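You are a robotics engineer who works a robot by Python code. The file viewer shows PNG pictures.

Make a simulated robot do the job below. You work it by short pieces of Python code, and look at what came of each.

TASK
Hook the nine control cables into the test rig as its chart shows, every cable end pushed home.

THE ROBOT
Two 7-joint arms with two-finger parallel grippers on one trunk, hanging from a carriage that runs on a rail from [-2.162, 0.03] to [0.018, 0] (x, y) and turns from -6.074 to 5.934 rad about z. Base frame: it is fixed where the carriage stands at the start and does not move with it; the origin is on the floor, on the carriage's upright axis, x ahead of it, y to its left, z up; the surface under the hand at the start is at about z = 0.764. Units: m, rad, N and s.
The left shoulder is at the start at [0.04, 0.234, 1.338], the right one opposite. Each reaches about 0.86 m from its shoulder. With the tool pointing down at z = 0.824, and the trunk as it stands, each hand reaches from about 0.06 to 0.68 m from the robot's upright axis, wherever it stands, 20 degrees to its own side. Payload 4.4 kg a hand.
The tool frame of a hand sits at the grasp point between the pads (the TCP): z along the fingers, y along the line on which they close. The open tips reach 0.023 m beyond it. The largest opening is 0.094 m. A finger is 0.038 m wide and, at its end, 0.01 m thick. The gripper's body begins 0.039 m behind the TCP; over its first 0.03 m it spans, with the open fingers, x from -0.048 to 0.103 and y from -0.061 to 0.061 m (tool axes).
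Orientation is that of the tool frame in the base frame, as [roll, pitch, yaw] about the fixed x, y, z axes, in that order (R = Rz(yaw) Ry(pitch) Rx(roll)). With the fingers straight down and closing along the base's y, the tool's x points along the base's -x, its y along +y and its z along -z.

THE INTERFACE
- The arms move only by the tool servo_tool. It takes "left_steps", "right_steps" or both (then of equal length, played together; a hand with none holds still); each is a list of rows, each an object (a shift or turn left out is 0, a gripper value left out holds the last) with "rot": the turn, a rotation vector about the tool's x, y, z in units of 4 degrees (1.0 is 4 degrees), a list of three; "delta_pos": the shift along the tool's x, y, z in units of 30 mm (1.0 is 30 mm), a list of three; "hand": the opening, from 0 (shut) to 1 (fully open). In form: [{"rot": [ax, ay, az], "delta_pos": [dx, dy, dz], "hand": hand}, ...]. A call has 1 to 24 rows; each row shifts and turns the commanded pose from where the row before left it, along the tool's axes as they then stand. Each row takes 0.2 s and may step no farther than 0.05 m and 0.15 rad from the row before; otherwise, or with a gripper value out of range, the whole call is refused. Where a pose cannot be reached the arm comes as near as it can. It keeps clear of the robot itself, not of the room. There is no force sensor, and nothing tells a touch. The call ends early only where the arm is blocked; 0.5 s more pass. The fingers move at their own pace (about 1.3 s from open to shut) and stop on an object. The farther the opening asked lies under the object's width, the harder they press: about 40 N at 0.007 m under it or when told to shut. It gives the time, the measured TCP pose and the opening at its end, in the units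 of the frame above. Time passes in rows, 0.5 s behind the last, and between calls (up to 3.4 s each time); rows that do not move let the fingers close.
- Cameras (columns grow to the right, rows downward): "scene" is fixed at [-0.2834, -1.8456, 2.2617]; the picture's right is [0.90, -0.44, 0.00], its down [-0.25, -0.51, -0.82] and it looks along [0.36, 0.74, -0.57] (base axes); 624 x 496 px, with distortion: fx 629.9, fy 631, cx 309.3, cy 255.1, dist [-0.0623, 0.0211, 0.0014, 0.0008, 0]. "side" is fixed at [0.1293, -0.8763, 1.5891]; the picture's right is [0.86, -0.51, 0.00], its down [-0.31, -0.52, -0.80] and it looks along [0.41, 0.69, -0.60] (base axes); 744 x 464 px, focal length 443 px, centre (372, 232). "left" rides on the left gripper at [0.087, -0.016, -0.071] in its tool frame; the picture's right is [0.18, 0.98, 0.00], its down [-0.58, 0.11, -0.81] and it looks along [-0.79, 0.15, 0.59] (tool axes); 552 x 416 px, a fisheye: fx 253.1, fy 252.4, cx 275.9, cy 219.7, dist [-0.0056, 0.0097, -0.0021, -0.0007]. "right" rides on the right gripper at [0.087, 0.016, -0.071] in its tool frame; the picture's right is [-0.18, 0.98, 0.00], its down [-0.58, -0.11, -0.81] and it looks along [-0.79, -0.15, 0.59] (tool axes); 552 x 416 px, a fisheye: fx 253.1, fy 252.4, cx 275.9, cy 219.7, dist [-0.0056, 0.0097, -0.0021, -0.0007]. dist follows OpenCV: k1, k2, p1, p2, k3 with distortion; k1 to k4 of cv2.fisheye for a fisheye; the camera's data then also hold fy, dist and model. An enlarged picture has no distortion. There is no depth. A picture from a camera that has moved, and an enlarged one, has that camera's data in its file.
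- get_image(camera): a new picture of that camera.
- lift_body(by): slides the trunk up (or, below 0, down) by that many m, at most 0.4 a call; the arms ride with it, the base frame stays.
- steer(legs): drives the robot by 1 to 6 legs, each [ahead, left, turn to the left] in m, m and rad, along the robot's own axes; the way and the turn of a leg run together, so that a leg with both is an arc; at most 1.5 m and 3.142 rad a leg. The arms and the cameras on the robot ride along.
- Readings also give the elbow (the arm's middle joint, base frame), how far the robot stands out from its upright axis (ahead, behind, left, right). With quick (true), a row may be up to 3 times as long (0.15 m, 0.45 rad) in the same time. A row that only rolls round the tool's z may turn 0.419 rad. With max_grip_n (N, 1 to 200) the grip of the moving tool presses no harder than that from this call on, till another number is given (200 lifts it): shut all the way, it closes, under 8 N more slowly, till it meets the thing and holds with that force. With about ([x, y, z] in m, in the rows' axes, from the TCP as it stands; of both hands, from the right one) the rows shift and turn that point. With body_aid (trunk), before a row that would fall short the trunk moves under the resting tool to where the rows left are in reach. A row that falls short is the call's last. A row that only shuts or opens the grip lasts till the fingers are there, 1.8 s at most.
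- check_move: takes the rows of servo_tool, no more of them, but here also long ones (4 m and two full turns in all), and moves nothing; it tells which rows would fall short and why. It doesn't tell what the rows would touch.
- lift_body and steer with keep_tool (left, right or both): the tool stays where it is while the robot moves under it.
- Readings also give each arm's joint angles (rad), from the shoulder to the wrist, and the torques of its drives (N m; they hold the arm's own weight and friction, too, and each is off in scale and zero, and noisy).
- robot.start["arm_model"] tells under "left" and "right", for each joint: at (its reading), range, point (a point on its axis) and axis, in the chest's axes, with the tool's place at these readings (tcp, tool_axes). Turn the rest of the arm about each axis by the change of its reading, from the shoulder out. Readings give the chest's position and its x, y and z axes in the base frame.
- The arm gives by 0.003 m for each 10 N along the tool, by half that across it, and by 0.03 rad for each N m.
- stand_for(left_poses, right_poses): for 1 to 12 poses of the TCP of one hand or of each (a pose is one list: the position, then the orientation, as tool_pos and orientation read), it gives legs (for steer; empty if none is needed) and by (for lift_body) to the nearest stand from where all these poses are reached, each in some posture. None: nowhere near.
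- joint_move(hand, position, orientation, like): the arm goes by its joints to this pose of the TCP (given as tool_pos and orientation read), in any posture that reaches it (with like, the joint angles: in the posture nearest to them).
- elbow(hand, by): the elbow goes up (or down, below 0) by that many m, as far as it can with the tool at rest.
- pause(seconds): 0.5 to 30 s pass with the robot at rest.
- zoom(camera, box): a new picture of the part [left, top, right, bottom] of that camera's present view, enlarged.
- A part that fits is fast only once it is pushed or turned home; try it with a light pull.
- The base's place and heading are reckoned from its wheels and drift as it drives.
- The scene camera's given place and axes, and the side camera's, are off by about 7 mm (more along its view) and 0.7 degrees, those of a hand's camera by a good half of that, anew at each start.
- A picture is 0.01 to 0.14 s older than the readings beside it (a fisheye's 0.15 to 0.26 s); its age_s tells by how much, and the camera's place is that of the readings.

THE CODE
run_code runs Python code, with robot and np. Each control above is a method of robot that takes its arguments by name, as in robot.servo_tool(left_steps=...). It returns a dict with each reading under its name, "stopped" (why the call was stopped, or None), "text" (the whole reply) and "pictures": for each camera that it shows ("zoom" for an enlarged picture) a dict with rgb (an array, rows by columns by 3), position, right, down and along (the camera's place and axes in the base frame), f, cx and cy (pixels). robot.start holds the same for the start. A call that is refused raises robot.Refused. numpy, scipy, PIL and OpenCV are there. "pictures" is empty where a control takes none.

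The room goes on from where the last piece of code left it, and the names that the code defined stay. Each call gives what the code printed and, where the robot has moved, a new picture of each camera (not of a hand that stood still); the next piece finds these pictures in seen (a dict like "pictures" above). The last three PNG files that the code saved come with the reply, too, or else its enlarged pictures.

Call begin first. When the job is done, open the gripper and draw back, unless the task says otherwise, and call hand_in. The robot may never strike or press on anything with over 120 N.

Request:
begin()

```text
The code runs in /workdir/runs/start0.
t: 0.0
left_tool_pos: [0.6018, 0.1581, 0.9991]
left_orientation: [3.142, 0.0, -3.141]
left_grip_width: 0.0941
left_joint angles: [0.771, 0.225, -0.597, 1.316, 0.579, -1.869, 0.518]
left_joint torques: [21.73, -1.58, 3.68, 7.32, -0.21, 0.53, -0.54]
left_elbow: [0.3158, 0.3025, 1.0922]
right_tool_pos: [0.5716, -0.249, 1.302]
right_orientation: [-3.141, 0.002, 3.141]
right_grip_width: 0.0939
right_joint angles: [1.703, 0.731, -1.417, 1.543, -1.477, 1.813, -2.313]
right_joint torques: [21.78, -1.74, 8.69, 1.88, -0.07, -0.22, 0.11]
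right_elbow: [0.3373, -0.461, 1.3815]
trunk travel left (down, up): [-0.475, 0.295]
robot x, y, heading: [0.0009, 0.0001, 0.001]
stands out: [0.654, 0.094, 0.38, 0.537]
chest position: [-0.0011, -0.0011, 1.3382]
chest axes: [[1.0, 0.0, 0.0], [0.0, 1.0, 0.0], [0.0, 0.0, 1.0]]
at 0 s; pictures: scene, right, left, side
```

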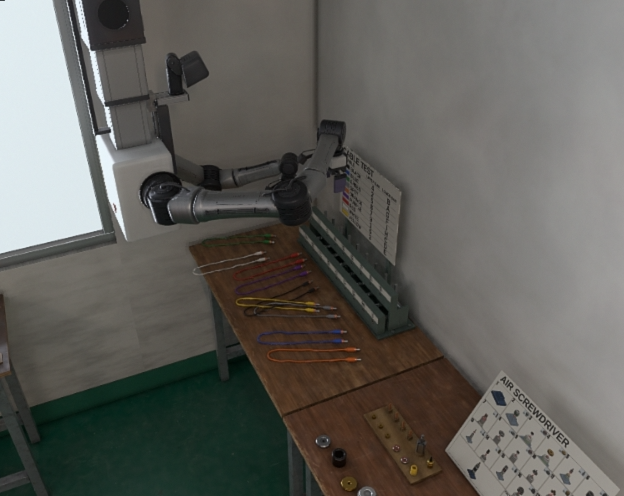

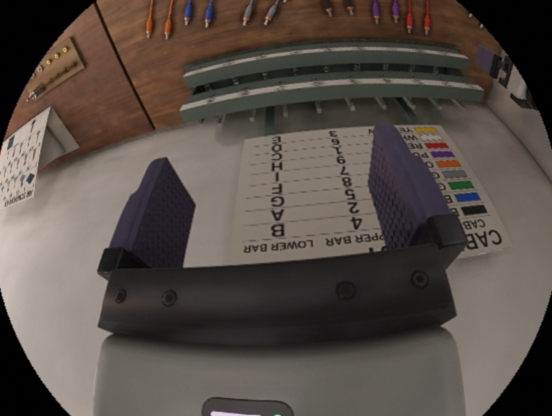

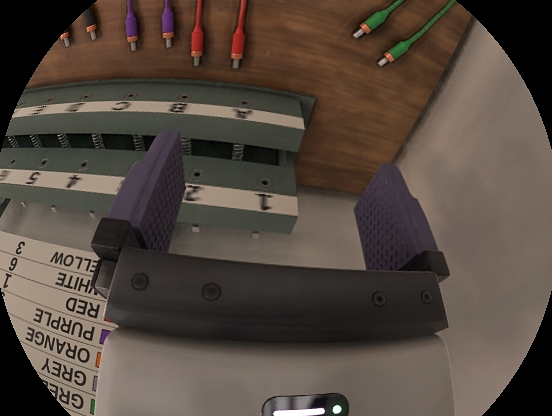

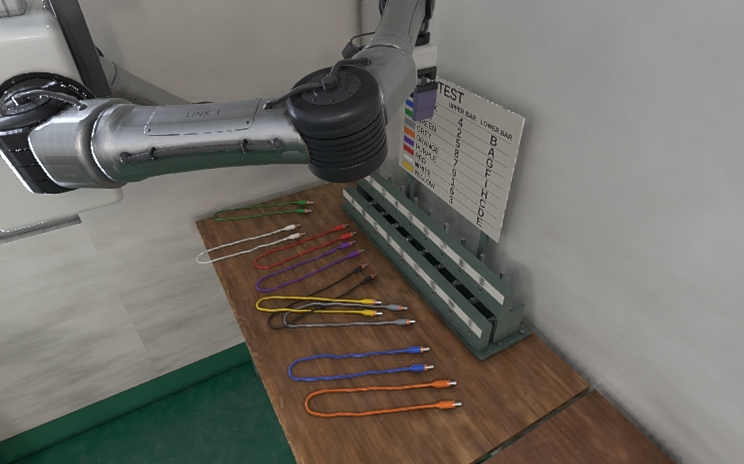

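```python
import numpy as np, cv2, json
from PIL import Image
print(robot.start.keys())
print(robot.start['arm_model'])
for k,v in robot.start['pictures'].items():
    print(k,{a:b for a,b in v.items() if a!='rgb'})
def sv(name,img): Image.fromarray(img).save(name)
r=robot.zoom(camera='side',box=[390,60,550,260]); sv('a.png',r['pictures']['zoom']['rgb'])
print({a:b for a,b in r['pictures']['zoom'].items() if a!='rgb'}, r['pictures']['zoom']['rgb'].shape)
r=robot.zoom(camera='side',box=[330,160,550,380]); sv('b.png',r['pictures']['zoom']['rgb'])
r=robot.zoom(camera='side',box=[180,180,480,440]); sv('c.png',r['pictures']['zoom']['rgb'])
print(r['text'])
```

```text
dict_keys(['stopped', 'text', 't', 'left_tool_pos', 'left_orientation', 'left_grip_width', 'left_joint angles', 'left_joint torques', 'left_elbow', 'right_tool_pos', 'right_orientation', 'right_grip_width', 'right_joint angles', 'right_joint torques', 'right_elbow', 'trunk travel left (down, up)', 'robot x, y, heading', 'stands out', 'chest position', 'chest axes', 'pictures', 'arm_model'])
{'left': {'at': [0.77074, 0.22445, -0.59638, 1.31528, 0.57962, -1.86925, 0.51836], 'range': [[-1.15192, 2.96706], [-0.40143, 2.56563], [-2.56563, 2.56563], [0.03491, 2.51327], [-2.86234, 2.86234], [-2.00713, 2.00713], [-3.00197, 3.00197]], 'point': [[0.04, 0.1614, 0.0], [0.04, 0.2343, 0.0], [0.1163, 0.2594, -0.0786], [0.3156, 0.3006, -0.2467], [0.4173, 0.2624, -0.2411], [0.6011, 0.1576, -0.176], [0.6011, 0.1576, -0.231]], 'axis': [[0.0, -1.0, 0.0], [0.7174, 0.0, 0.6966], [-0.6792, -0.2227, 0.6994], [-0.2746, -0.8066, -0.5234], [-0.8303, 0.4735, -0.2941], [-0.4954, -0.8687, 0.0], [-0.0001, 0.0001, 1.0]], 'slides': [False, False, False, False, False, False, False], 'tcp': [0.6011, 0.1576, -0.338], 'tool_axes': [[-1.0, 0.0, -0.0001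], [0.0, 1.0, -0.0001], [0.0001, -0.0001, -1.0]]}, 'right': {'at': [1.70292, 0.73164, -1.41668, 1.54235, -1.4769, 1.8141, -2.31204], 'range': [[-1.15192, 2.96706], [-0.40143, 2.56563], [-2.56563, 2.56563], [0.03491, 2.51327], [-2.86234, 2.86234], [-2.00713, 2.00713], [-3.00197, 3.00197]], 'point': [[0.04, -0.1614, 0.0], [0.04, -0.2344, 0.0], [0.1229, -0.3094, 0.011], [0.336, -0.4616, 0.0442], [0.4268, -0.4086, 0.0723], [0.5717, -0.2501, 0.1258], [0.5718, -0.2501, 0.0708]], 'axis': [[0.0, -1.0, 0.0], [0.1318, 0.0, -0.9913], [0.7376, -0.6681, 0.0981], [-0.2319, -0.1143, 0.966], [0.655, 0.7159, 0.2419], [-0.7378, 0.675, -0.0002], [0.0008, 0.0007, -1.0]], 'slides': [False, False, False, False, False, False, False], 'tcp': [0.5719, -0.25, -0.0362], 'tool_axes': [[-1.0, -0.0003, -0.0008], [-0.0003, 1.0, 0.0007], [0.0008, 0.0007, -1.0]]}}
scene {'position': array([-0.2834, -1.8456,  2.2617]), 'right': array([ 0.9001, -0.4357,  0.    ]), 'down': array([-0.2478, -0.5119, -0.8225]), 'along': array([ 0.3584,  0.7403, -0.5688]), 'f': 629.9, 'cx': 309.3, 'cy': 255.1, 'fy': 631.0, 'dist': array([-0.0623,  0.0211,  0.0014,  0.0008,  0.    ]), 'model': 'radial', 'age_s': 0.038}
right {'position': array([ 0.4846, -0.234 ,  1.3738]), 'right': array([ 1.851e-01,  9.828e-01, -1.000e-04]), 'down': array([ 0.5804, -0.1093,  0.807 ]), 'along': array([ 0.793 , -0.1494, -0.5906]), 'f': 253.1, 'cx': 275.9, 'cy': 219.7, 'fy': 252.4, 'dist': array([-0.0056,  0.0097, -0.0021, -0.0007]), 'model': 'fisheye', 'age_s': 0.171}
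left {'position': array([0.5129, 0.1418, 1.0714]), 'right': array([-0.1844,  0.9828, -0.0024]), 'down': array([0.5811, 0.111 , 0.8062]), 'along': array([ 0.7927,  0.1472, -0.5916]), 'f': 253.1, 'cx': 275.9, 'cy': 219.7, 'fy': 252.4, 'dist': array([-0.0056,  0.0097, -0.0021, -0.0007]), 'model': 'fisheye', 'age_s': 0.191}
side {'position': array([ 0.1293, -0.8763,  1.5891]), 'right': array([ 0.8607, -0.5091,  0.    ]), 'down': array([-0.3075, -0.52  , -0.7969]), 'along': array([ 0.4057,  0.6859, -0.6041]), 'f': 443.4, 'cx': 372.0, 'cy': 232.0, 'age_s': 0.033}
{'position': array([ 0.1293, -0.8763,  1.5891]), 'right': array([ 0.8607, -0.5091,  0.    ]), 'down': array([-0.3075, -0.52  , -0.7969]), 'along': array([ 0.4057,  0.6859, -0.6041]), 'f': 1028.6, 'cx': 144.6, 'cy': 399.0, 'age_s': 0.033} (464, 744, 3)
1.78 times; it has an f, cx and cy of its own
at 0 s; pictures: a.png, b.png, c.png
```

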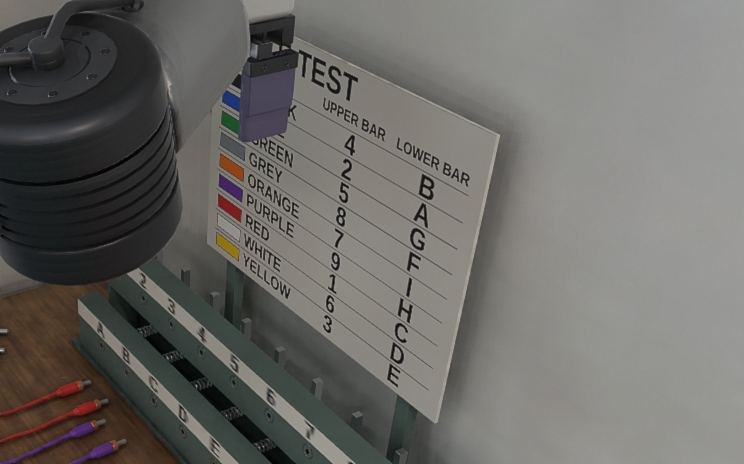

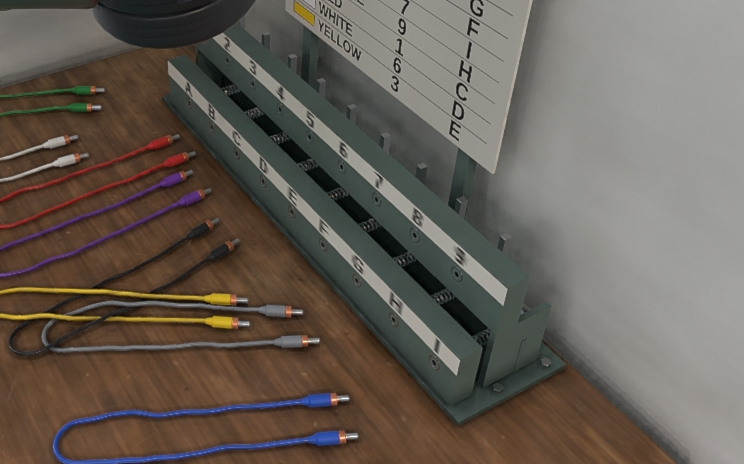

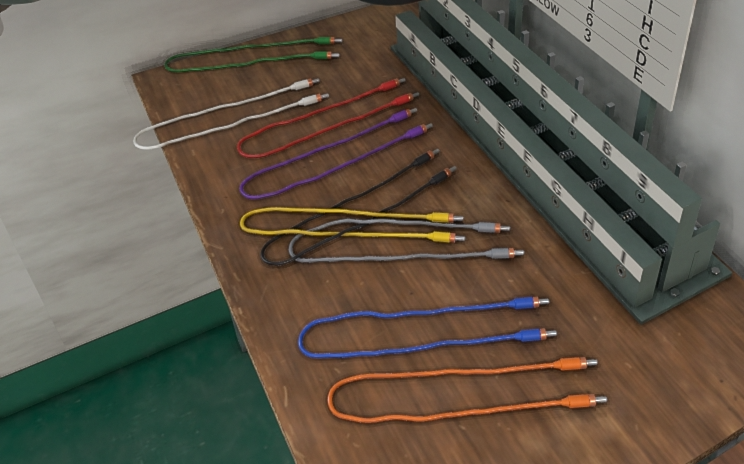

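```python
def Z(cam,box,name):
    r=robot.zoom(camera=cam,box=box); p=r['pictures']['zoom']; sv(name,p['rgb']); return p
z1=Z('side',[430,255,550,365],'a.png')
z2=Z('side',[380,330,480,420],'b.png')
z3=Z('left',[120,60,340,240],'c.png')
print({a:b for a,b in z3.items() if a!='rgb'})
```

```text
{'position': array([0.5129, 0.1418, 1.0714]), 'right': array([-0.1844,  0.9828, -0.0024]), 'down': array([0.5811, 0.111 , 0.8062]), 'along': array([ 0.7927,  0.1472, -0.5916]), 'f': 479.8, 'cx': 407.1, 'cy': 462.7, 'age_s': 0.191}
at 0 s; pictures: a.png, b.png, c.png
```

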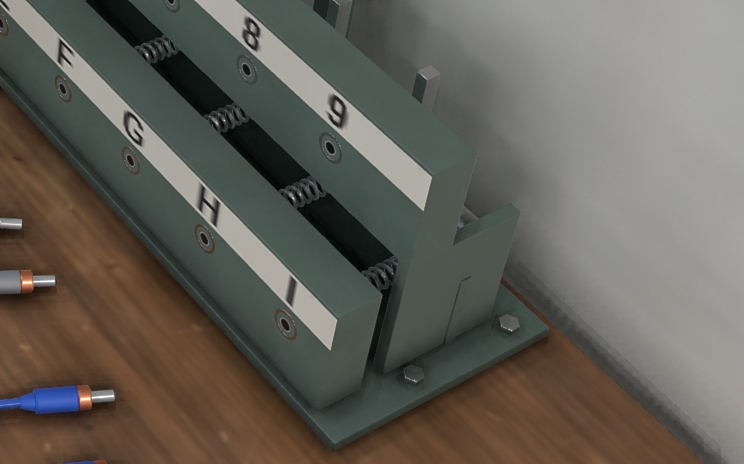

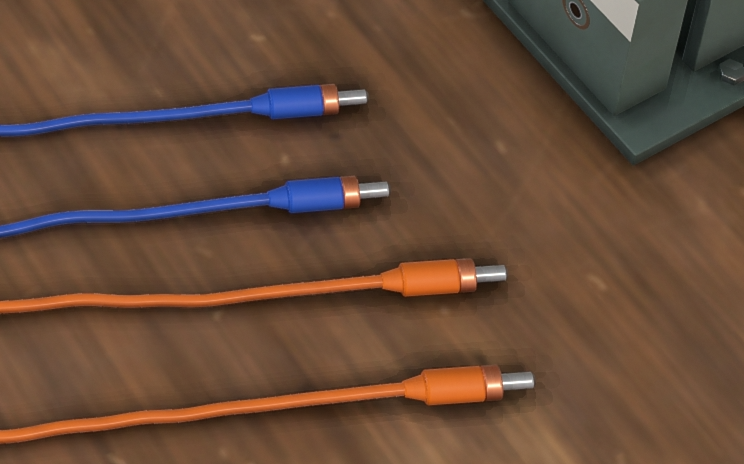

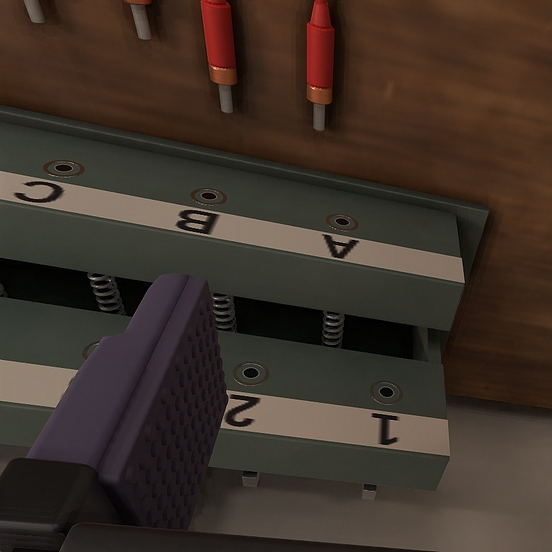

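```python
import time, pickle
from scipy.spatial.transform import Rotation as Rot
np.set_printoptions(precision=4,suppress=True,linewidth=160)
def camR(p): return np.array([p['right'],p['down'],p['along']]).T
def ray_c(p,uv):
    uv=np.array(uv,float).reshape(-1,1,2)
    K=np.array([[p['f'],0,p['cx']],[0,p.get('fy',p['f']),p['cy']],[0,0,1.]])
    m=p.get('model')
    if m=='fisheye': n=cv2.fisheye.undistortPoints(uv,K,np.array(p['dist']))
    elif m=='radial': n=cv2.undistortPoints(uv,K,np.array(p['dist']))
    else: n=cv2.undistortPoints(uv,K,None)
    n=n.reshape(-1,2); d=np.c_[n,np.ones(len(n))]
    return d/np.linalg.norm(d,axis=1,keepdims=True)
def ray(p,uv): return (ray_c(p,uv)@camR(p).T)[0]
def onz(p,uv,z):
    d=ray(p,uv); o=np.array(p['position']); return o+d*(z-o[2])/d[2]
def tri(obs):
    A=np.zeros((3,3));b=np.zeros(3)
    for p,uv in obs:
        d=ray(p,uv);M=np.eye(3)-np.outer(d,d);A+=M;b+=M@p['position']
    X=np.linalg.solve(A,b)
    return X,[round(float(np.linalg.norm(np.cross(ray(p,uv),X-p['position']))),4) for p,uv in obs]
S0=robot.start['pictures']
zb={'position':S0['side']['position'],'right':S0['side']['right'],'down':S0['side']['down'],'along':S0['side']['along']}
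zz=Z('side',[330,160,550,380],'b.png')
print('A',tri([(zz,(188,108)),(z3,(342,222))]))
print('B',tri([(zz,(212,130)),(z3,(209,197))]))
print('C',tri([(zz,(237,155)),(z3,(63,168))]))
print('2',tri([(zz,(228,62)),(z3,(251,373))]))
print('red tips',tri([(zz,(178,137)),(z3,(319,129))]),tri([(zz,(195,154)),(z3,(227,111))]))
for n,uv in dict(bl1=(367,97),bl2=(388,189),o1=(506,272),o2=(533,380),o2c=(500,383),o2b=(424,387),o2e=(404,389)).items(): print(n,onz(z2,uv,0.771))
for n,uv in dict(c=(337,449),c2=(548,335)).items(): print(n,onz(z1,uv,0.764))
```

```text
A (array([0.6536, 0.1305, 0.8093]), [0.002, 0.002])
B (array([0.6534, 0.0609, 0.8118]), [0.0032, 0.0032])
C (array([ 0.6524, -0.0087,  0.8129]), [0.0037, 0.0037])
2 (array([0.6998, 0.0943, 0.8907]), [0.0039, 0.0039])
red tips (array([0.6245, 0.1129, 0.7778]), [0.0037, 0.0037]) (array([0.626 , 0.0651, 0.7767]), [0.0042, 0.0042])
bl1 [ 0.5669 -0.3905  0.771 ]
bl2 [ 0.546  -0.4336  0.771 ]
o1 [ 0.5633 -0.4905  0.771 ]
o2 [ 0.5415 -0.5338  0.771 ]
o2c [ 0.5295 -0.5283  0.771 ]
o2b [ 0.5028 -0.5145  0.771 ]
o2e [ 0.4956 -0.5112  0.771 ]
c [ 0.6508 -0.4739  0.764 ]
c2 [ 0.8042 -0.476   0.764 ]
at 0 s; pictures: b.png
```

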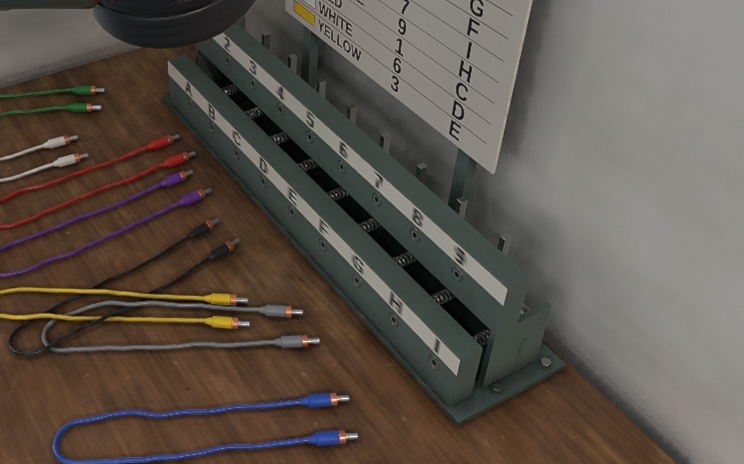

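```python
ST={k:v for k,v in robot.start.items() if k not in('pictures',)}
def upd(r):
    for k,v in r.items():
        if k not in('pictures',): ST[k]=v
    return r
def pose(h): return np.array(ST[h+'_tool_pos'],float),Rot.from_euler('xyz',ST[h+'_orientation']).as_matrix()
def RD(yaw=0,tilt=0,roll=0):
    # fingers down, camera on robot side; yaw (deg) heading of plug; tilt>0 fingers point forward
    return Rot.from_euler('ZYX',[yaw,-tilt,roll],degrees=True).as_matrix()@np.diag([-1.,1,-1])
def mkrows(p0,R0,wps,step=0.03,astep=0.1,hand=None):
    rows=[];p,R=p0.copy(),R0.copy()
    for (p1,R1) in wps:
        p1=np.array(p1,float)
        if R1 is None: R1=R
        rv=Rot.from_matrix(R.T@R1).as_rotvec()
        n=max(1,int(np.ceil(max(np.linalg.norm(p1-p)/step,np.linalg.norm(rv)/astep)-1e-9)))
        d=(p1-p)/n
        for i in range(n):
            row={'delta_pos':(R.T@d/0.03).tolist(),'rot':(rv/n/np.radians(4)).tolist()}
            if hand is not None: row['hand']=hand
            rows.append(row); R=R@Rot.from_rotvec(rv/n).as_matrix(); p=p+d
    return rows
def show(h):
    p,R=pose(h); e=Rot.from_matrix(R@np.diag([-1.,1,-1])).as_euler('ZYX',degrees=True)
    print(h,'t',ST['t'],'p',p,'yaw,tilt,roll',np.round([e[0],-e[1],e[2]],2),'w',ST[h+'_grip_width'],'elbow',ST[h+'_elbow'])
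pl,Rl=pose('left');pr,Rr=pose('right')
rl=mkrows(pl,Rl,[([0.55,0.158,1.05],RD()),([0.36,0.16,1.05],RD())],step=0.03)
rr=mkrows(pr,Rr,[([0.36,-0.25,1.25],RD()),([0.36,-0.28,1.08],RD())],step=0.04)
print(len(rl),len(rr))
print(robot.check_move(left_steps=rl)['text'])
print(robot.check_move(right_steps=rr)['text'])
```

```text
10 11
every row is in reach
every row is in reach
at 0 s; pictures: scene, side
```

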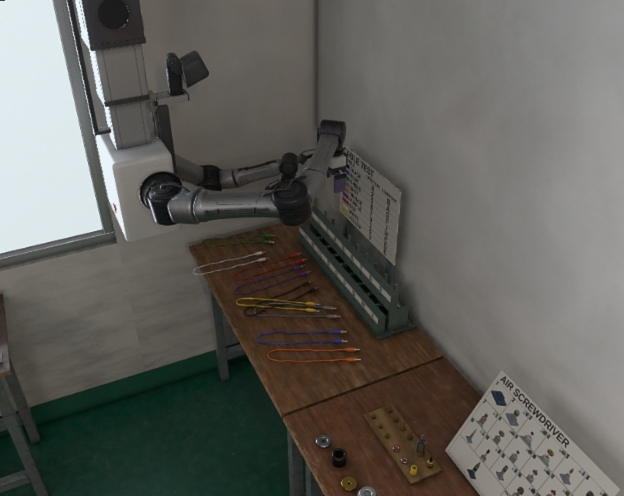

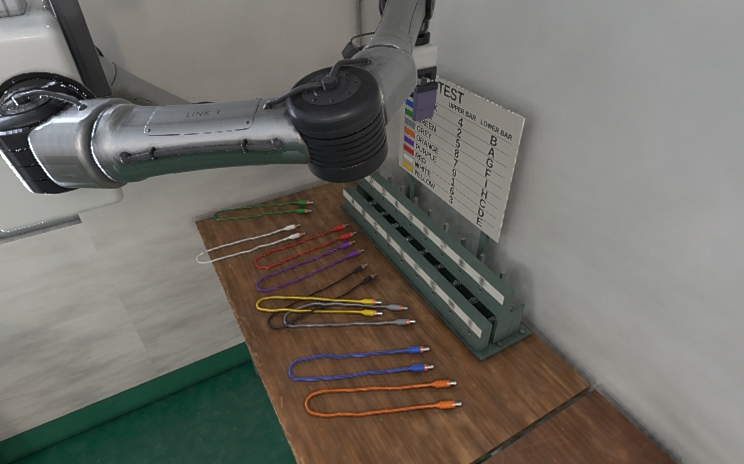

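```python
s=S0['side'];c=S0['scene'];l=S0['left']
for uv in [(195,222),(296,463),(590,390),(335,182)]: print(uv,onz(s,uv,0.764))
for uv in [(190,247),(283,416),(443,356)]: print(uv,onz(c,uv,0.764))
for uv in [(216,350),(0,385)]: print('skirt?',uv,onz(c,uv,0.15))
for uv in [(216,372),(100,400)]: print('floor',uv,onz(c,uv,0.0))
for uv in [(470,15),(400,160)]: print(uv,onz(l,uv,0.764))
Z('scene',[0,150,320,450],'a.png');
```

```text
(195, 222) [0.2265 0.3918 0.764 ]
(296, 463) [ 0.2086 -0.4697  0.764 ]
(590, 390) [ 0.7976 -0.6437  0.764 ]
(335, 182) [0.7206 0.3865 0.764 ]
(190, 247) [0.2282 0.3806 0.764 ]
(283, 416) [ 0.2111 -0.6392  0.764 ]
(443, 356) [ 0.8074 -0.6371  0.764 ]
skirt? (216, 350) [0.2877 0.3731 0.15  ]
skirt? (0, 385) [-0.6913  0.5808  0.15  ]
floor (216, 372) [0.2763 0.3796 0.    ]
floor (100, 400) [-0.2867  0.4418  0.    ]
(470, 15) [0.4573 0.3752 0.764 ]
(400, 160) [0.7187 0.3916 0.764 ]
at 0 s; pictures: a.png
```

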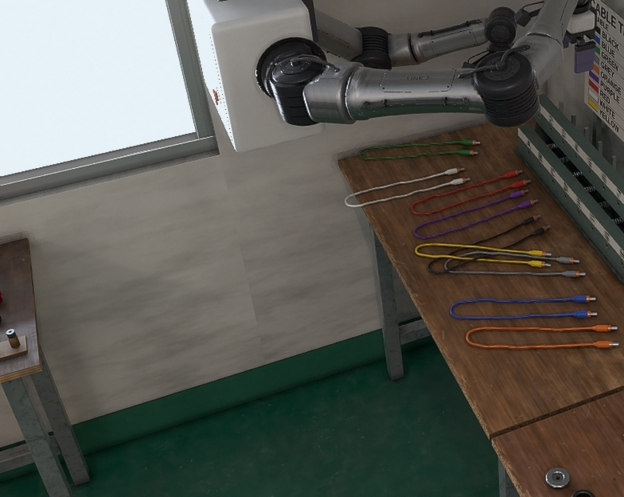

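```python
r=upd(robot.servo_tool(right_steps=rr)); print(r['text']); show('right')
```

```text
t: 2.9
left_tool_pos: [0.6019, 0.158, 0.9991]
left_orientation: [3.142, 0.0, -3.141]
left_grip_width: 0.0941
left_joint angles: [0.775, 0.225, -0.593, 1.323, 0.583, -1.881, 0.522]
left_joint torques: [21.41, -1.39, 4.09, 6.71, -0.16, 0.4, -0.55]
left_elbow: [0.314, 0.3018, 1.0878]
right_tool_pos: [0.36, -0.2818, 1.0796]
right_orientation: [-3.141, 0.002, 3.141]
right_grip_width: 0.0939
right_joint angles: [1.312, 1.176, -1.593, 2.335, -1.824, 1.452, -1.967]
right_joint torques: [13.47, 2.23, 7.6, 4.68, 0.05, -0.17, 0.24]
right_elbow: [0.2084, -0.5653, 1.288]
right joints allow a turn about the tool's z of: [4.887, -1.047]
trunk travel left (down, up): [-0.475, 0.295]
robot x, y, heading: [0.0009, 0.0001, 0.001]
stands out: [0.654, 0.094, 0.38, 0.634]
chest position: [-0.0002, 0.0005, 1.3337]
chest axes: [[1.0, 0.0, 0.0], [0.0, 1.0, -0.0001], [0.0, 0.0001, 1.0]]
right t 2.9 p [ 0.36   -0.2818  1.0796] yaw,tilt,roll [-0.03  0.11 -0.03] w 0.0939 elbow [0.2084, -0.5653, 1.288]
at 3 s; pictures: scene, right, side
```

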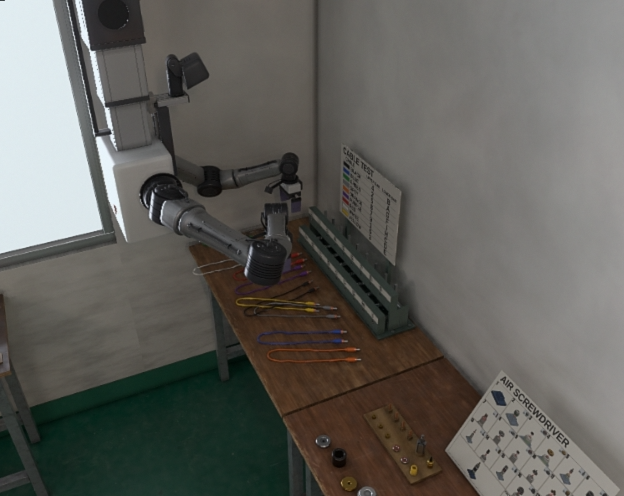

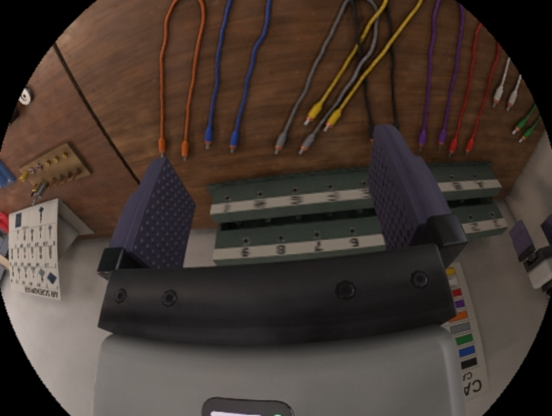

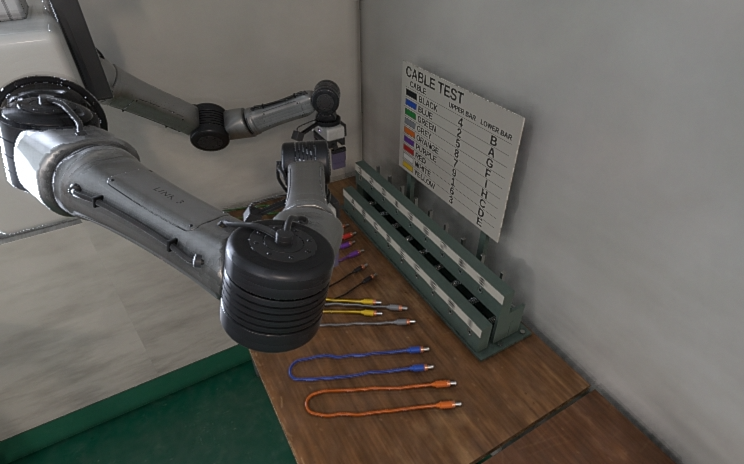

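```python
Z('side',[390,55,540,245],'a.png');
Z('right',[260,0,440,170],'b.png');
Z('right',[190,150,400,270],'c.png');
```

```text
at 3 s; pictures: a.png, b.png, c.png
```

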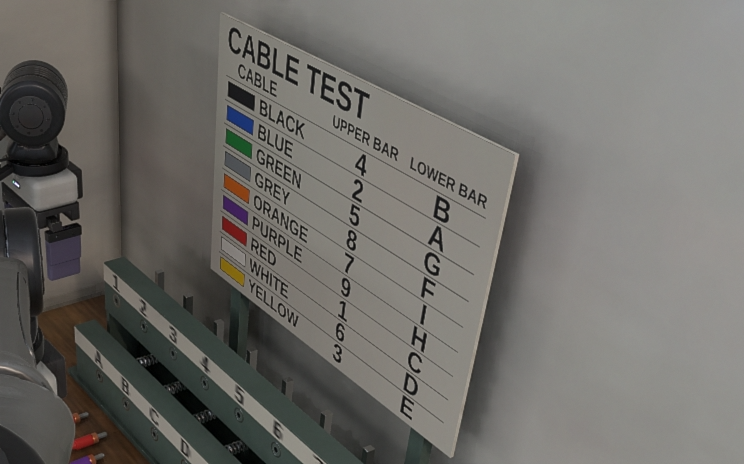

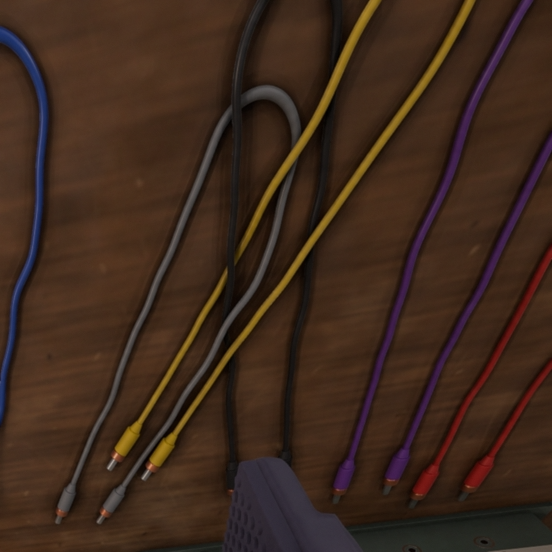

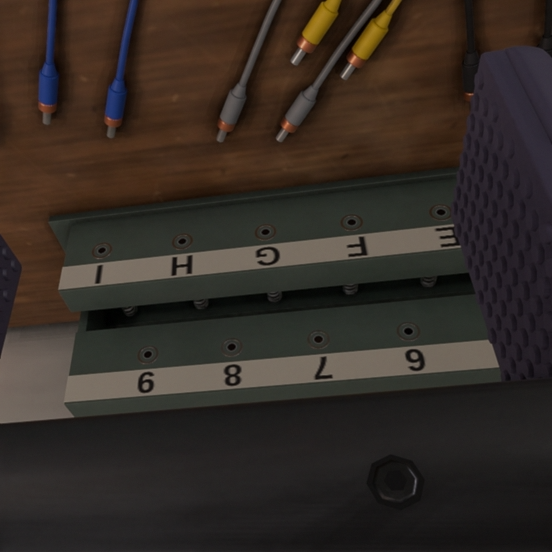

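```python
def gam(img,g=0.6): return (255*(img/255.)**g).astype(np.uint8)
def ZG(cam,box,name,g=0.65):
    r=robot.zoom(camera=cam,box=box); p=r['pictures']['zoom']; sv(name,gam(p['rgb'],g)); return p
ZG('right',[330,0,400,60],'a.png');
ZG('right',[315,45,385,115],'b.png');
```

```text
at 3 s; pictures: a.png, b.png
```

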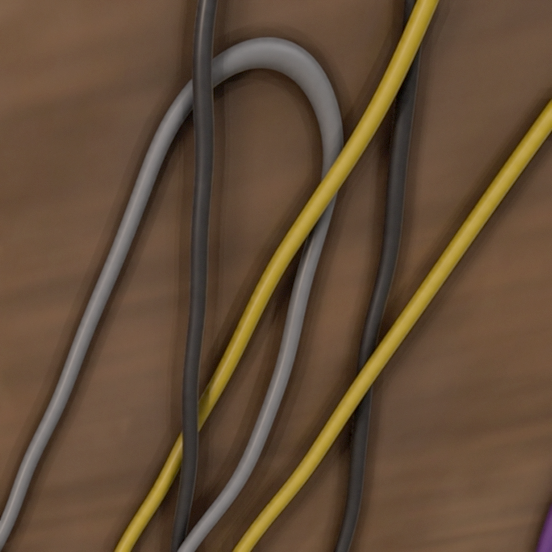

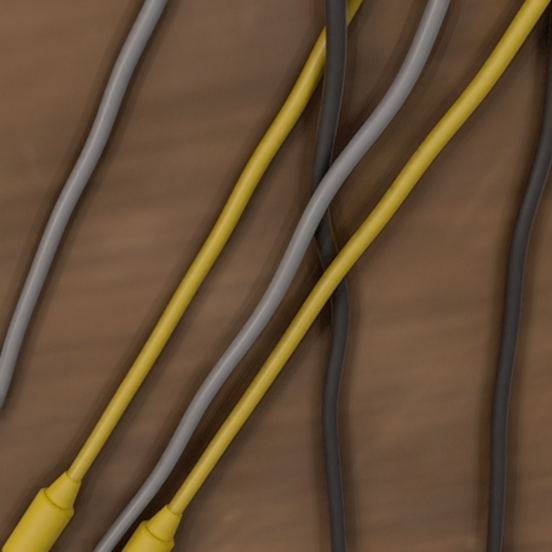

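```python
def proj(p,X):
    X=np.array(X,float).reshape(-1,3); Xc=(X-p['position'])@camR(p)
    K=np.array([[p['f'],0,p['cx']],[0,p.get('fy',p['f']),p['cy']],[0,0,1.]])
    m=p.get('model')
    if m=='fisheye':
        r=np.hypot(Xc[:,0],Xc[:,1]);th=np.arctan2(r,Xc[:,2]);k=p['dist']
        td=th*(1+k[0]*th**2+k[1]*th**4+k[2]*th**6+k[3]*th**8); r=np.maximum(r,1e-12)
        return np.c_[K[0,0]*td*Xc[:,0]/r+K[0,2],K[1,1]*td*Xc[:,1]/r+K[1,2]]
    if m=='radial':
        return cv2.projectPoints(Xc,np.zeros(3),np.zeros(3),K,np.array(p['dist']))[0].reshape(-1,2)
    return np.c_[K[0,0]*Xc[:,0]/Xc[:,2]+K[0,2],K[1,1]*Xc[:,1]/Xc[:,2]+K[1,2]]
# commanded poses
CMD={'right':[None,None],'left':[None,None]}
CMD['right']=[np.array([0.36,-0.2814,1.0796]),pose('right')[1]]
CMD['left']=[pose('left')[0],pose('left')[1]]
def go(h,wps,step=0.03,astep=0.1,hand=None,quiet=False,base='meas',**kw):
    p0,R0=pose(h) if base=='meas' else CMD[h]
    rows=mkrows(p0,R0,wps,step,astep,hand)
    r=None
    for i in range(0,len(rows),24):
        r=upd(robot.servo_tool(**{h+'_steps':rows[i:i+24]},**kw))
        if r['stopped']: print('STOPPED',r['stopped']); break
    Rl=[w[1] for w in wps if w[1] is not None]
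    CMD[h]=[np.array(wps[-1][0],float),Rl[-1] if Rl else R0]
    if not quiet: show(h)
    return r
r=go('right',[([0.50,-0.29,0.95],RD())]); print(r['pictures'].keys())
r=go('right',[([0.56,-0.29,0.90],RD())])
im=robot.get_image(camera='right'); print(im.keys()); p=im['pictures']['right']
SOCK={c:np.array([0.653,0.13-0.07*i,0.81]) for i,c in enumerate('ABCDEFGHI')}
SOCK.update({str(i+1):np.array([0.70,0.165-0.07*i,0.89]) for i in range(9)})
def zoomat(cam,p,X,half=35):
    u,v=proj(p,X)[0]; H,W=p['rgb'].shape[:2]
    u=min(max(u,half),W-half); v=min(max(v,half),H-half)
    return robot.zoom(camera=cam,box=[int(round(u-half)),int(round(v-half)),int(round(u+half)),int(round(v+half))])['pictures']['zoom']
z=zoomat('right',p,SOCK['G']); sv('a.png',gam(z['rgb'])); print({a:b for a,b in z.items() if a!='rgb'},proj(z,SOCK['G']))
z=zoomat('right',p,SOCK['7']); sv('b.png',gam(z['rgb'])); print(proj(z,SOCK['7']))
pp,RR=pose('right'); print(RR.T@(p['position']-pp), RR.T@camR(p))
```

```text
right t 4.7 p [ 0.5004 -0.2894  0.9493] yaw,tilt,roll [ 0.15 -0.29  0.09] w 0.0939 elbow [0.2817, -0.4997, 1.2245]
dict_keys([])
right t 5.7 p [ 0.5598 -0.2892  0.9009] yaw,tilt,roll [ 0.15 -0.29  0.09] w 0.0939 elbow [0.3143, -0.4555, 1.1989]
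dict_keys(['stopped', 'text', 'taken', 'pictures'])
{'position': array([ 0.4743, -0.2747,  0.9736]), 'right': array([0.183 , 0.9831, 0.0008]), 'down': array([ 0.5852, -0.1096,  0.8035]), 'along': array([ 0.7901, -0.1467, -0.5953]), 'f': 1927.1, 'cx': 132.2, 'cy': 487.9, 'age_s': 0.181} [[272.4739 286.2451]]
[[253.7728 252.684 ]]
[ 0.0858  0.0148 -0.0722] [[-0.1855 -0.5809 -0.7927]
 [ 0.9826 -0.1098 -0.1497]
 [-0.0002 -0.8066  0.5911]]
at 6 s; pictures: scene, right, side, a.png, b.png
```

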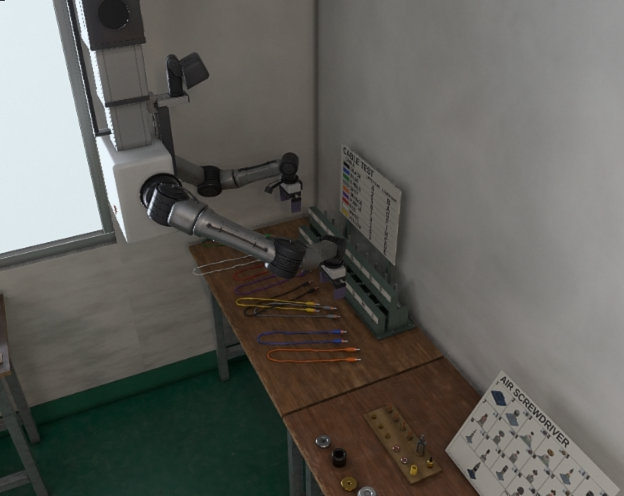

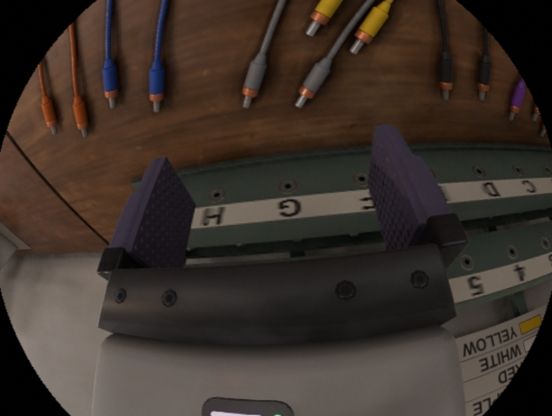

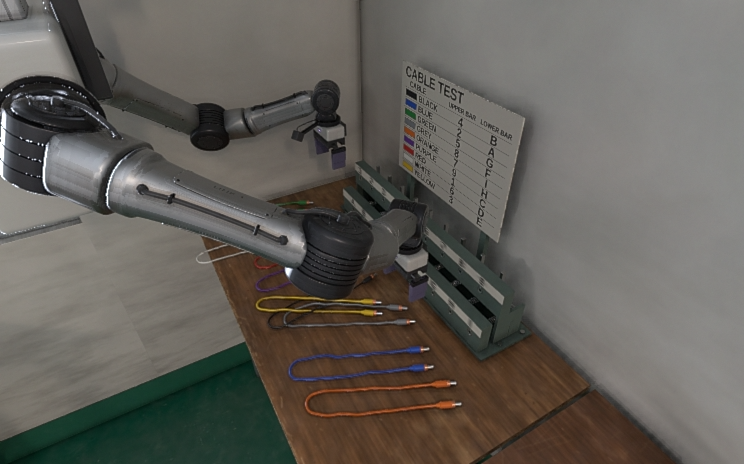

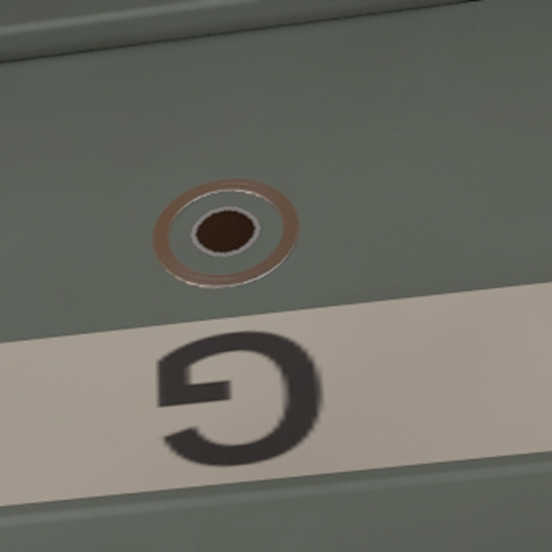

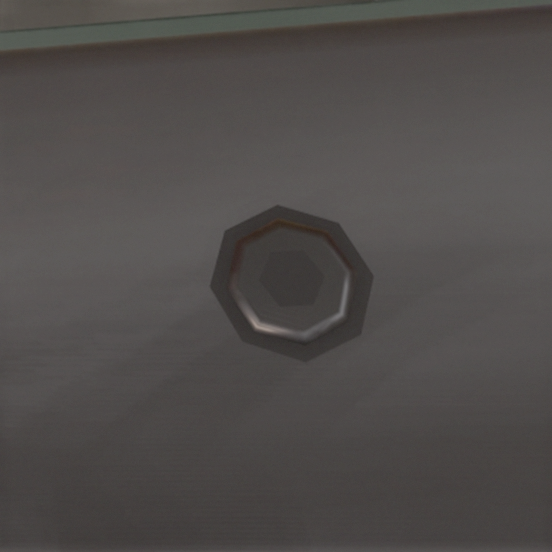

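```python
from scipy import ndimage as ndi
def warp(p,O,ex,ey,nx,ny,res):
    gx,gy=np.meshgrid((np.arange(nx)-(nx-1)/2)*res,(np.arange(ny)-(ny-1)/2)*res)
    X=np.array(O)+gx[...,None]*np.array(ex)+gy[...,None]*np.array(ey)
    uv=proj(p,X.reshape(-1,3)).reshape(ny,nx,2).astype(np.float32)
    return cv2.remap(p['rgb'],uv[...,0],uv[...,1],cv2.INTER_LINEAR,borderValue=(255,0,255))
def det_sock(z,X,rng=0.016):
    res=0.0001;n=int(2*(rng+0.01)/res)
    w=warp(z,X,[0,-1,0],[0,0,-1],n,n,res).astype(np.float32)
    g=cv2.GaussianBlur(w.mean(2),(0,0),1.5)
    yy,xx=np.mgrid[-50:51,-50:51];rr=np.hypot(xx,yy)
    k=np.where(rr<30,-1/(rr<30).sum(),0)+np.where((rr>41)&(rr<50),1/((rr>41)&(rr<50)).sum(),0)
    lg=np.log(g+5)
    sc=cv2.filter2D(lg,-1,k.astype(np.float32))
    # copper ring bonus
    red=(w[...,0]-w[...,1])/(w[...,0]+w[...,1]+10); red[(w[...,1]<2)&(w[...,0]>200)]=0
    yy,xx=np.mgrid[-110:111,-110:111];rr=np.hypot(xx,yy)
    k2=np.where((rr>76)&(rr<90),1/((rr>76)&(rr<90)).sum(),0)-np.where((rr>50)&(rr<66),1/((rr>50)&(rr<66)).sum(),0)
    s2=cv2.filter2D(red,-1,k2.astype(np.float32))
    tot=sc+4*s2; tot[:100]=-9;tot[-100:]=-9;tot[:,:100]=-9;tot[:,-100:]=-9
    cy,cx=np.unravel_index(np.argmax(tot),tot.shape)
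    s_a,s_b=sc[cy,cx],s2[cy,cx]
    c=np.array([cx,cy],float)
    for it in range(2):
        an=np.linspace(0,2*np.pi,72,endpoint=False);rs=np.arange(22,52,0.5)
        prof=ndi.map_coordinates(g,[c[1]+np.outer(np.sin(an),rs),c[0]+np.outer(np.cos(an),rs)],order=1)
        gr=ndi.gaussian_filter1d(prof,2,axis=1,order=1); re=rs[gr.argmax(1)]
        A=np.c_[np.ones(72),np.cos(an),np.sin(an),np.cos(2*an),np.sin(2*an)]
        ok=np.ones(72,bool)
        for j in range(3):
            co=np.linalg.lstsq(A[ok],re[ok],rcond=None)[0]; e=re-A@co; ok=np.abs(e)<max(1.5,2*np.std(e[ok]))
        c+=co[1:3]
    Xd=np.array(X)+np.array([0,-1,0])*(c[0]-(n-1)/2)*res+np.array([0,0,-1])*(c[1]-(n-1)/2)*res
    good=(s_a>0.35)and(s_b>0.02)and(np.std(e)<2.0)and(32<co[0]<43)
    return good,proj(z,Xd)[0],Xd,dict(sa=round(float(s_a),2),sb=round(float(s_b),3),r=round(co[0]/10,2),e=round(np.std(e)/10,2))
OBS=[]
def meta(p): return {a:b for a,b in p.items() if a!='rgb'}
def look(h,names=None,maxd=0.45,verbose=True,store=True):
    p=robot.get_image(camera=h)['pictures'][h]
    ob=dict(h=h,cam=meta(p),tcp=pose(h),cmd=[c.copy() for c in CMD[h]],q=np.array(ST[h+'_joint angles']),chest=(ST['chest position'],ST['chest axes']),d={})
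    for n in (names or SOCK):
        X=SOCK[n];u,v=proj(p,X)[0];dist=np.linalg.norm(X-p['position'])
        if dist>maxd or not(40<u<512 and 15<v<262): continue
        if ((X-p['position'])/dist)[0]<0.4: continue
        z=zoomat(h,p,X,half=int(max(25,0.022/dist*253)))
        good,uv,Xd,info=det_sock(z,X)
        if good: ob['d'][n]=ray_c(z,uv)[0]@camR(z).T@camR(p)
        if verbose: print(n,good,Xd,info)
    if store: OBS.append(ob)
    return ob
t0=time.time();look('right');print(time.time()-t0)
```

```text
D True [ 0.653  -0.079   0.8036] {'sa': 1.52, 'sb': 0.196, 'r': np.float64(3.53), 'e': np.float64(0.04)}
E False [ 0.653  -0.1438  0.8228] {'sa': 0.56, 'sb': -0.01, 'r': np.float64(3.24), 'e': np.float64(0.42)}
F True [ 0.653  -0.2219  0.8008] {'sa': 1.55, 'sb': 0.172, 'r': np.float64(3.67), 'e': np.float64(0.05)}
G True [ 0.653  -0.2956  0.7995] {'sa': 1.54, 'sb': 0.19, 'r': np.float64(3.72), 'e': np.float64(0.04)}
H True [ 0.653  -0.3709  0.798 ] {'sa': 1.58, 'sb': 0.187, 'r': np.float64(3.78), 'e': np.float64(0.05)}
I False [ 0.653  -0.444   0.8157] {'sa': 0.14, 'sb': 0.005, 'r': np.float64(3.42), 'e': np.float64(0.77)}
8.785467386245728
at 6 s; pictures: 030_zoom.png, 031_zoom.png, 032_zoom.png
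```

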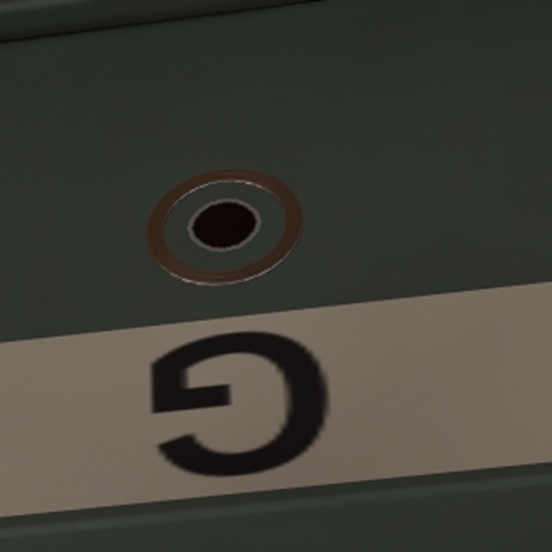

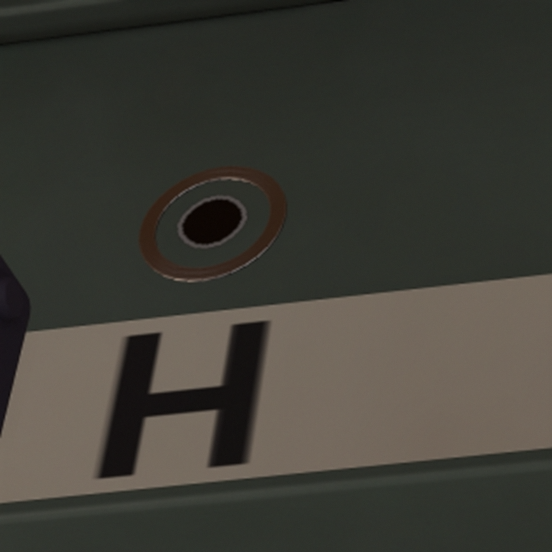

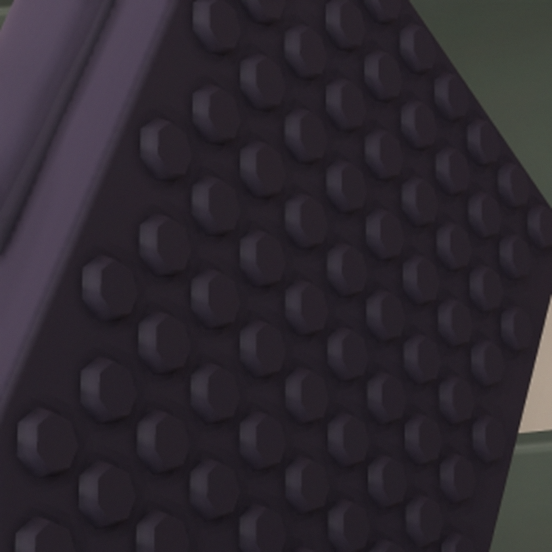

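```python
for c in 'ABCDEFGHI': SOCK[c][2]=0.804
for c in '123456789': SOCK[c][2]=0.884
def fk(h,q,chest=None):
    m=robot.start['arm_model'][h]; T=np.eye(4)
    for i in range(7):
        Ri=Rot.from_rotvec(np.array(m['axis'][i])/np.linalg.norm(m['axis'][i])*(q[i]-m['at'][i])).as_matrix();pt=np.array(m['point'][i])
        Ti=np.eye(4);Ti[:3,:3]=Ri;Ti[:3,3]=pt-Ri@pt;T=T@Ti
    p=T[:3,:3]@np.array(m['tcp'])+T[:3,3];R=T[:3,:3]@np.array(m['tool_axes']).T
    cp,ca=chest or (ST['chest position'],ST['chest axes']);ca=np.array(ca).T
    return np.array(cp)+ca@p,ca@R
views=[([0.56,-0.36,0.86],RD()),([0.52,-0.29,0.87],RD(-20)),([0.52,-0.33,0.87],RD(25)),([0.55,-0.22,0.93],RD(0,15)),([0.60,-0.30,0.97],RD(0,0)),([0.57,-0.2,0.96],RD(-15,10,10)),([0.57,-0.15,0.96],RD(15,0,-10))]
for P,R in views:
    go('right',[(P,R)],base='cmd'); ob=look('right',maxd=0.33,verbose=False); print(list(ob['d']))
sv('a.png',np.zeros((8,8,3),np.uint8))
```

```text
right t 6.8 p [ 0.5586 -0.3591  0.8606] yaw,tilt,roll [ 0.15 -0.   -0.03] w 0.0939 elbow [0.2974, -0.4671, 1.1843]
['E', 'G', 'H', 'I']
right t 8.0 p [ 0.5194 -0.2896  0.871 ] yaw,tilt,roll [-19.92   0.29  -0.21] w 0.0939 elbow [0.294, -0.4719, 1.1869]
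['E', 'G', 'H', 'I']
right t 10.0 p [ 0.5186 -0.3298  0.8714] yaw,tilt,roll [24.9   0.17 -0.03] w 0.0939 elbow [0.2855, -0.489, 1.2042]
['F', 'G', 'H']
right t 11.6 p [ 0.5498 -0.22    0.932 ] yaw,tilt,roll [-0.03 14.95  0.09] w 0.0939 elbow [0.3097, -0.4569, 1.201]
['D', 'E', 'F', 'G', 'H', '6', '7', '8']
right t 12.9 p [ 0.5993 -0.2998  0.9723] yaw,tilt,roll [0.09 0.34 0.26] w 0.0939 elbow [0.3265, -0.4564, 1.23]
['E', 'F', 'G', 'H', '5', '7', '8']
right t 14.2 p [ 0.5685 -0.1985  0.961 ] yaw,tilt,roll [-15.16  10.26  10.  ] w 0.0939 elbow [0.3214, -0.4487, 1.2059]
['C', 'D', 'E', 'F', 'G', '3', '4', '6', '7', '8']
right t 15.9 p [ 0.5697 -0.1495  0.9614] yaw,tilt,roll [ 14.99   0.29 -10.12] w 0.0939 elbow [0.3754, -0.3669, 1.2231]
['D', 'E', 'F', 'G', '4', '5', '6', '8']
at 16 s; pictures: scene, right, side, a.png
```

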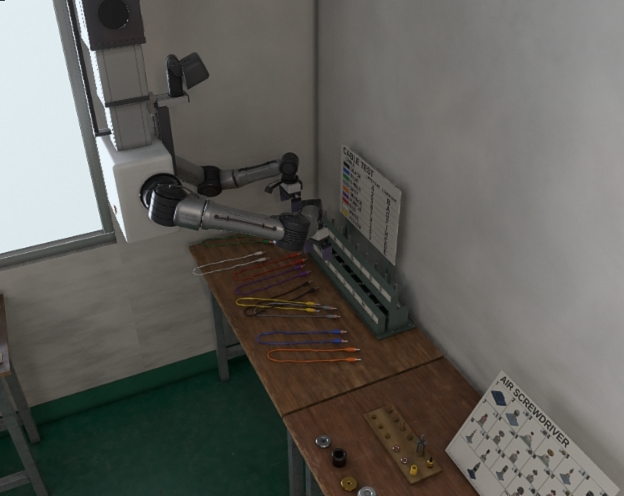

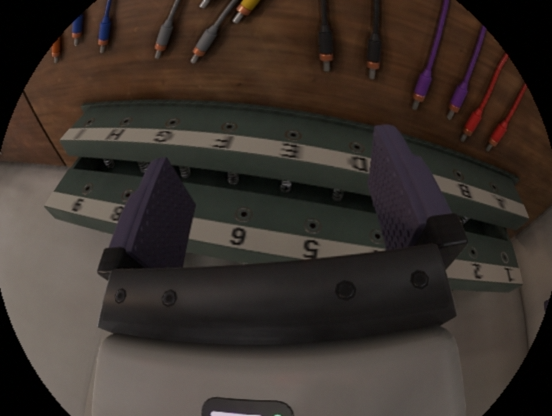

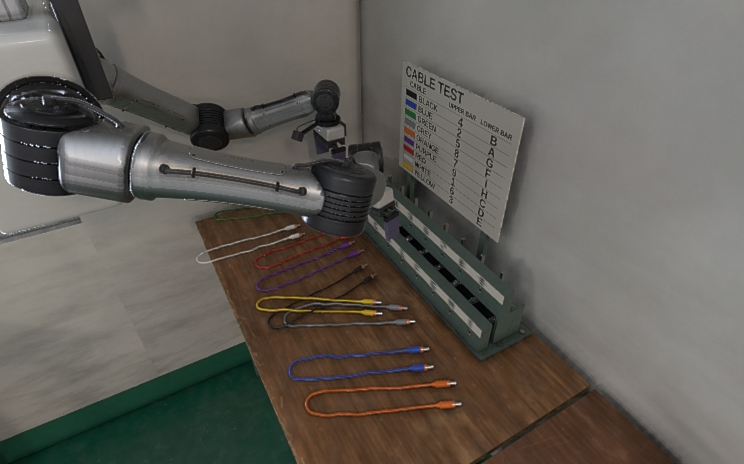

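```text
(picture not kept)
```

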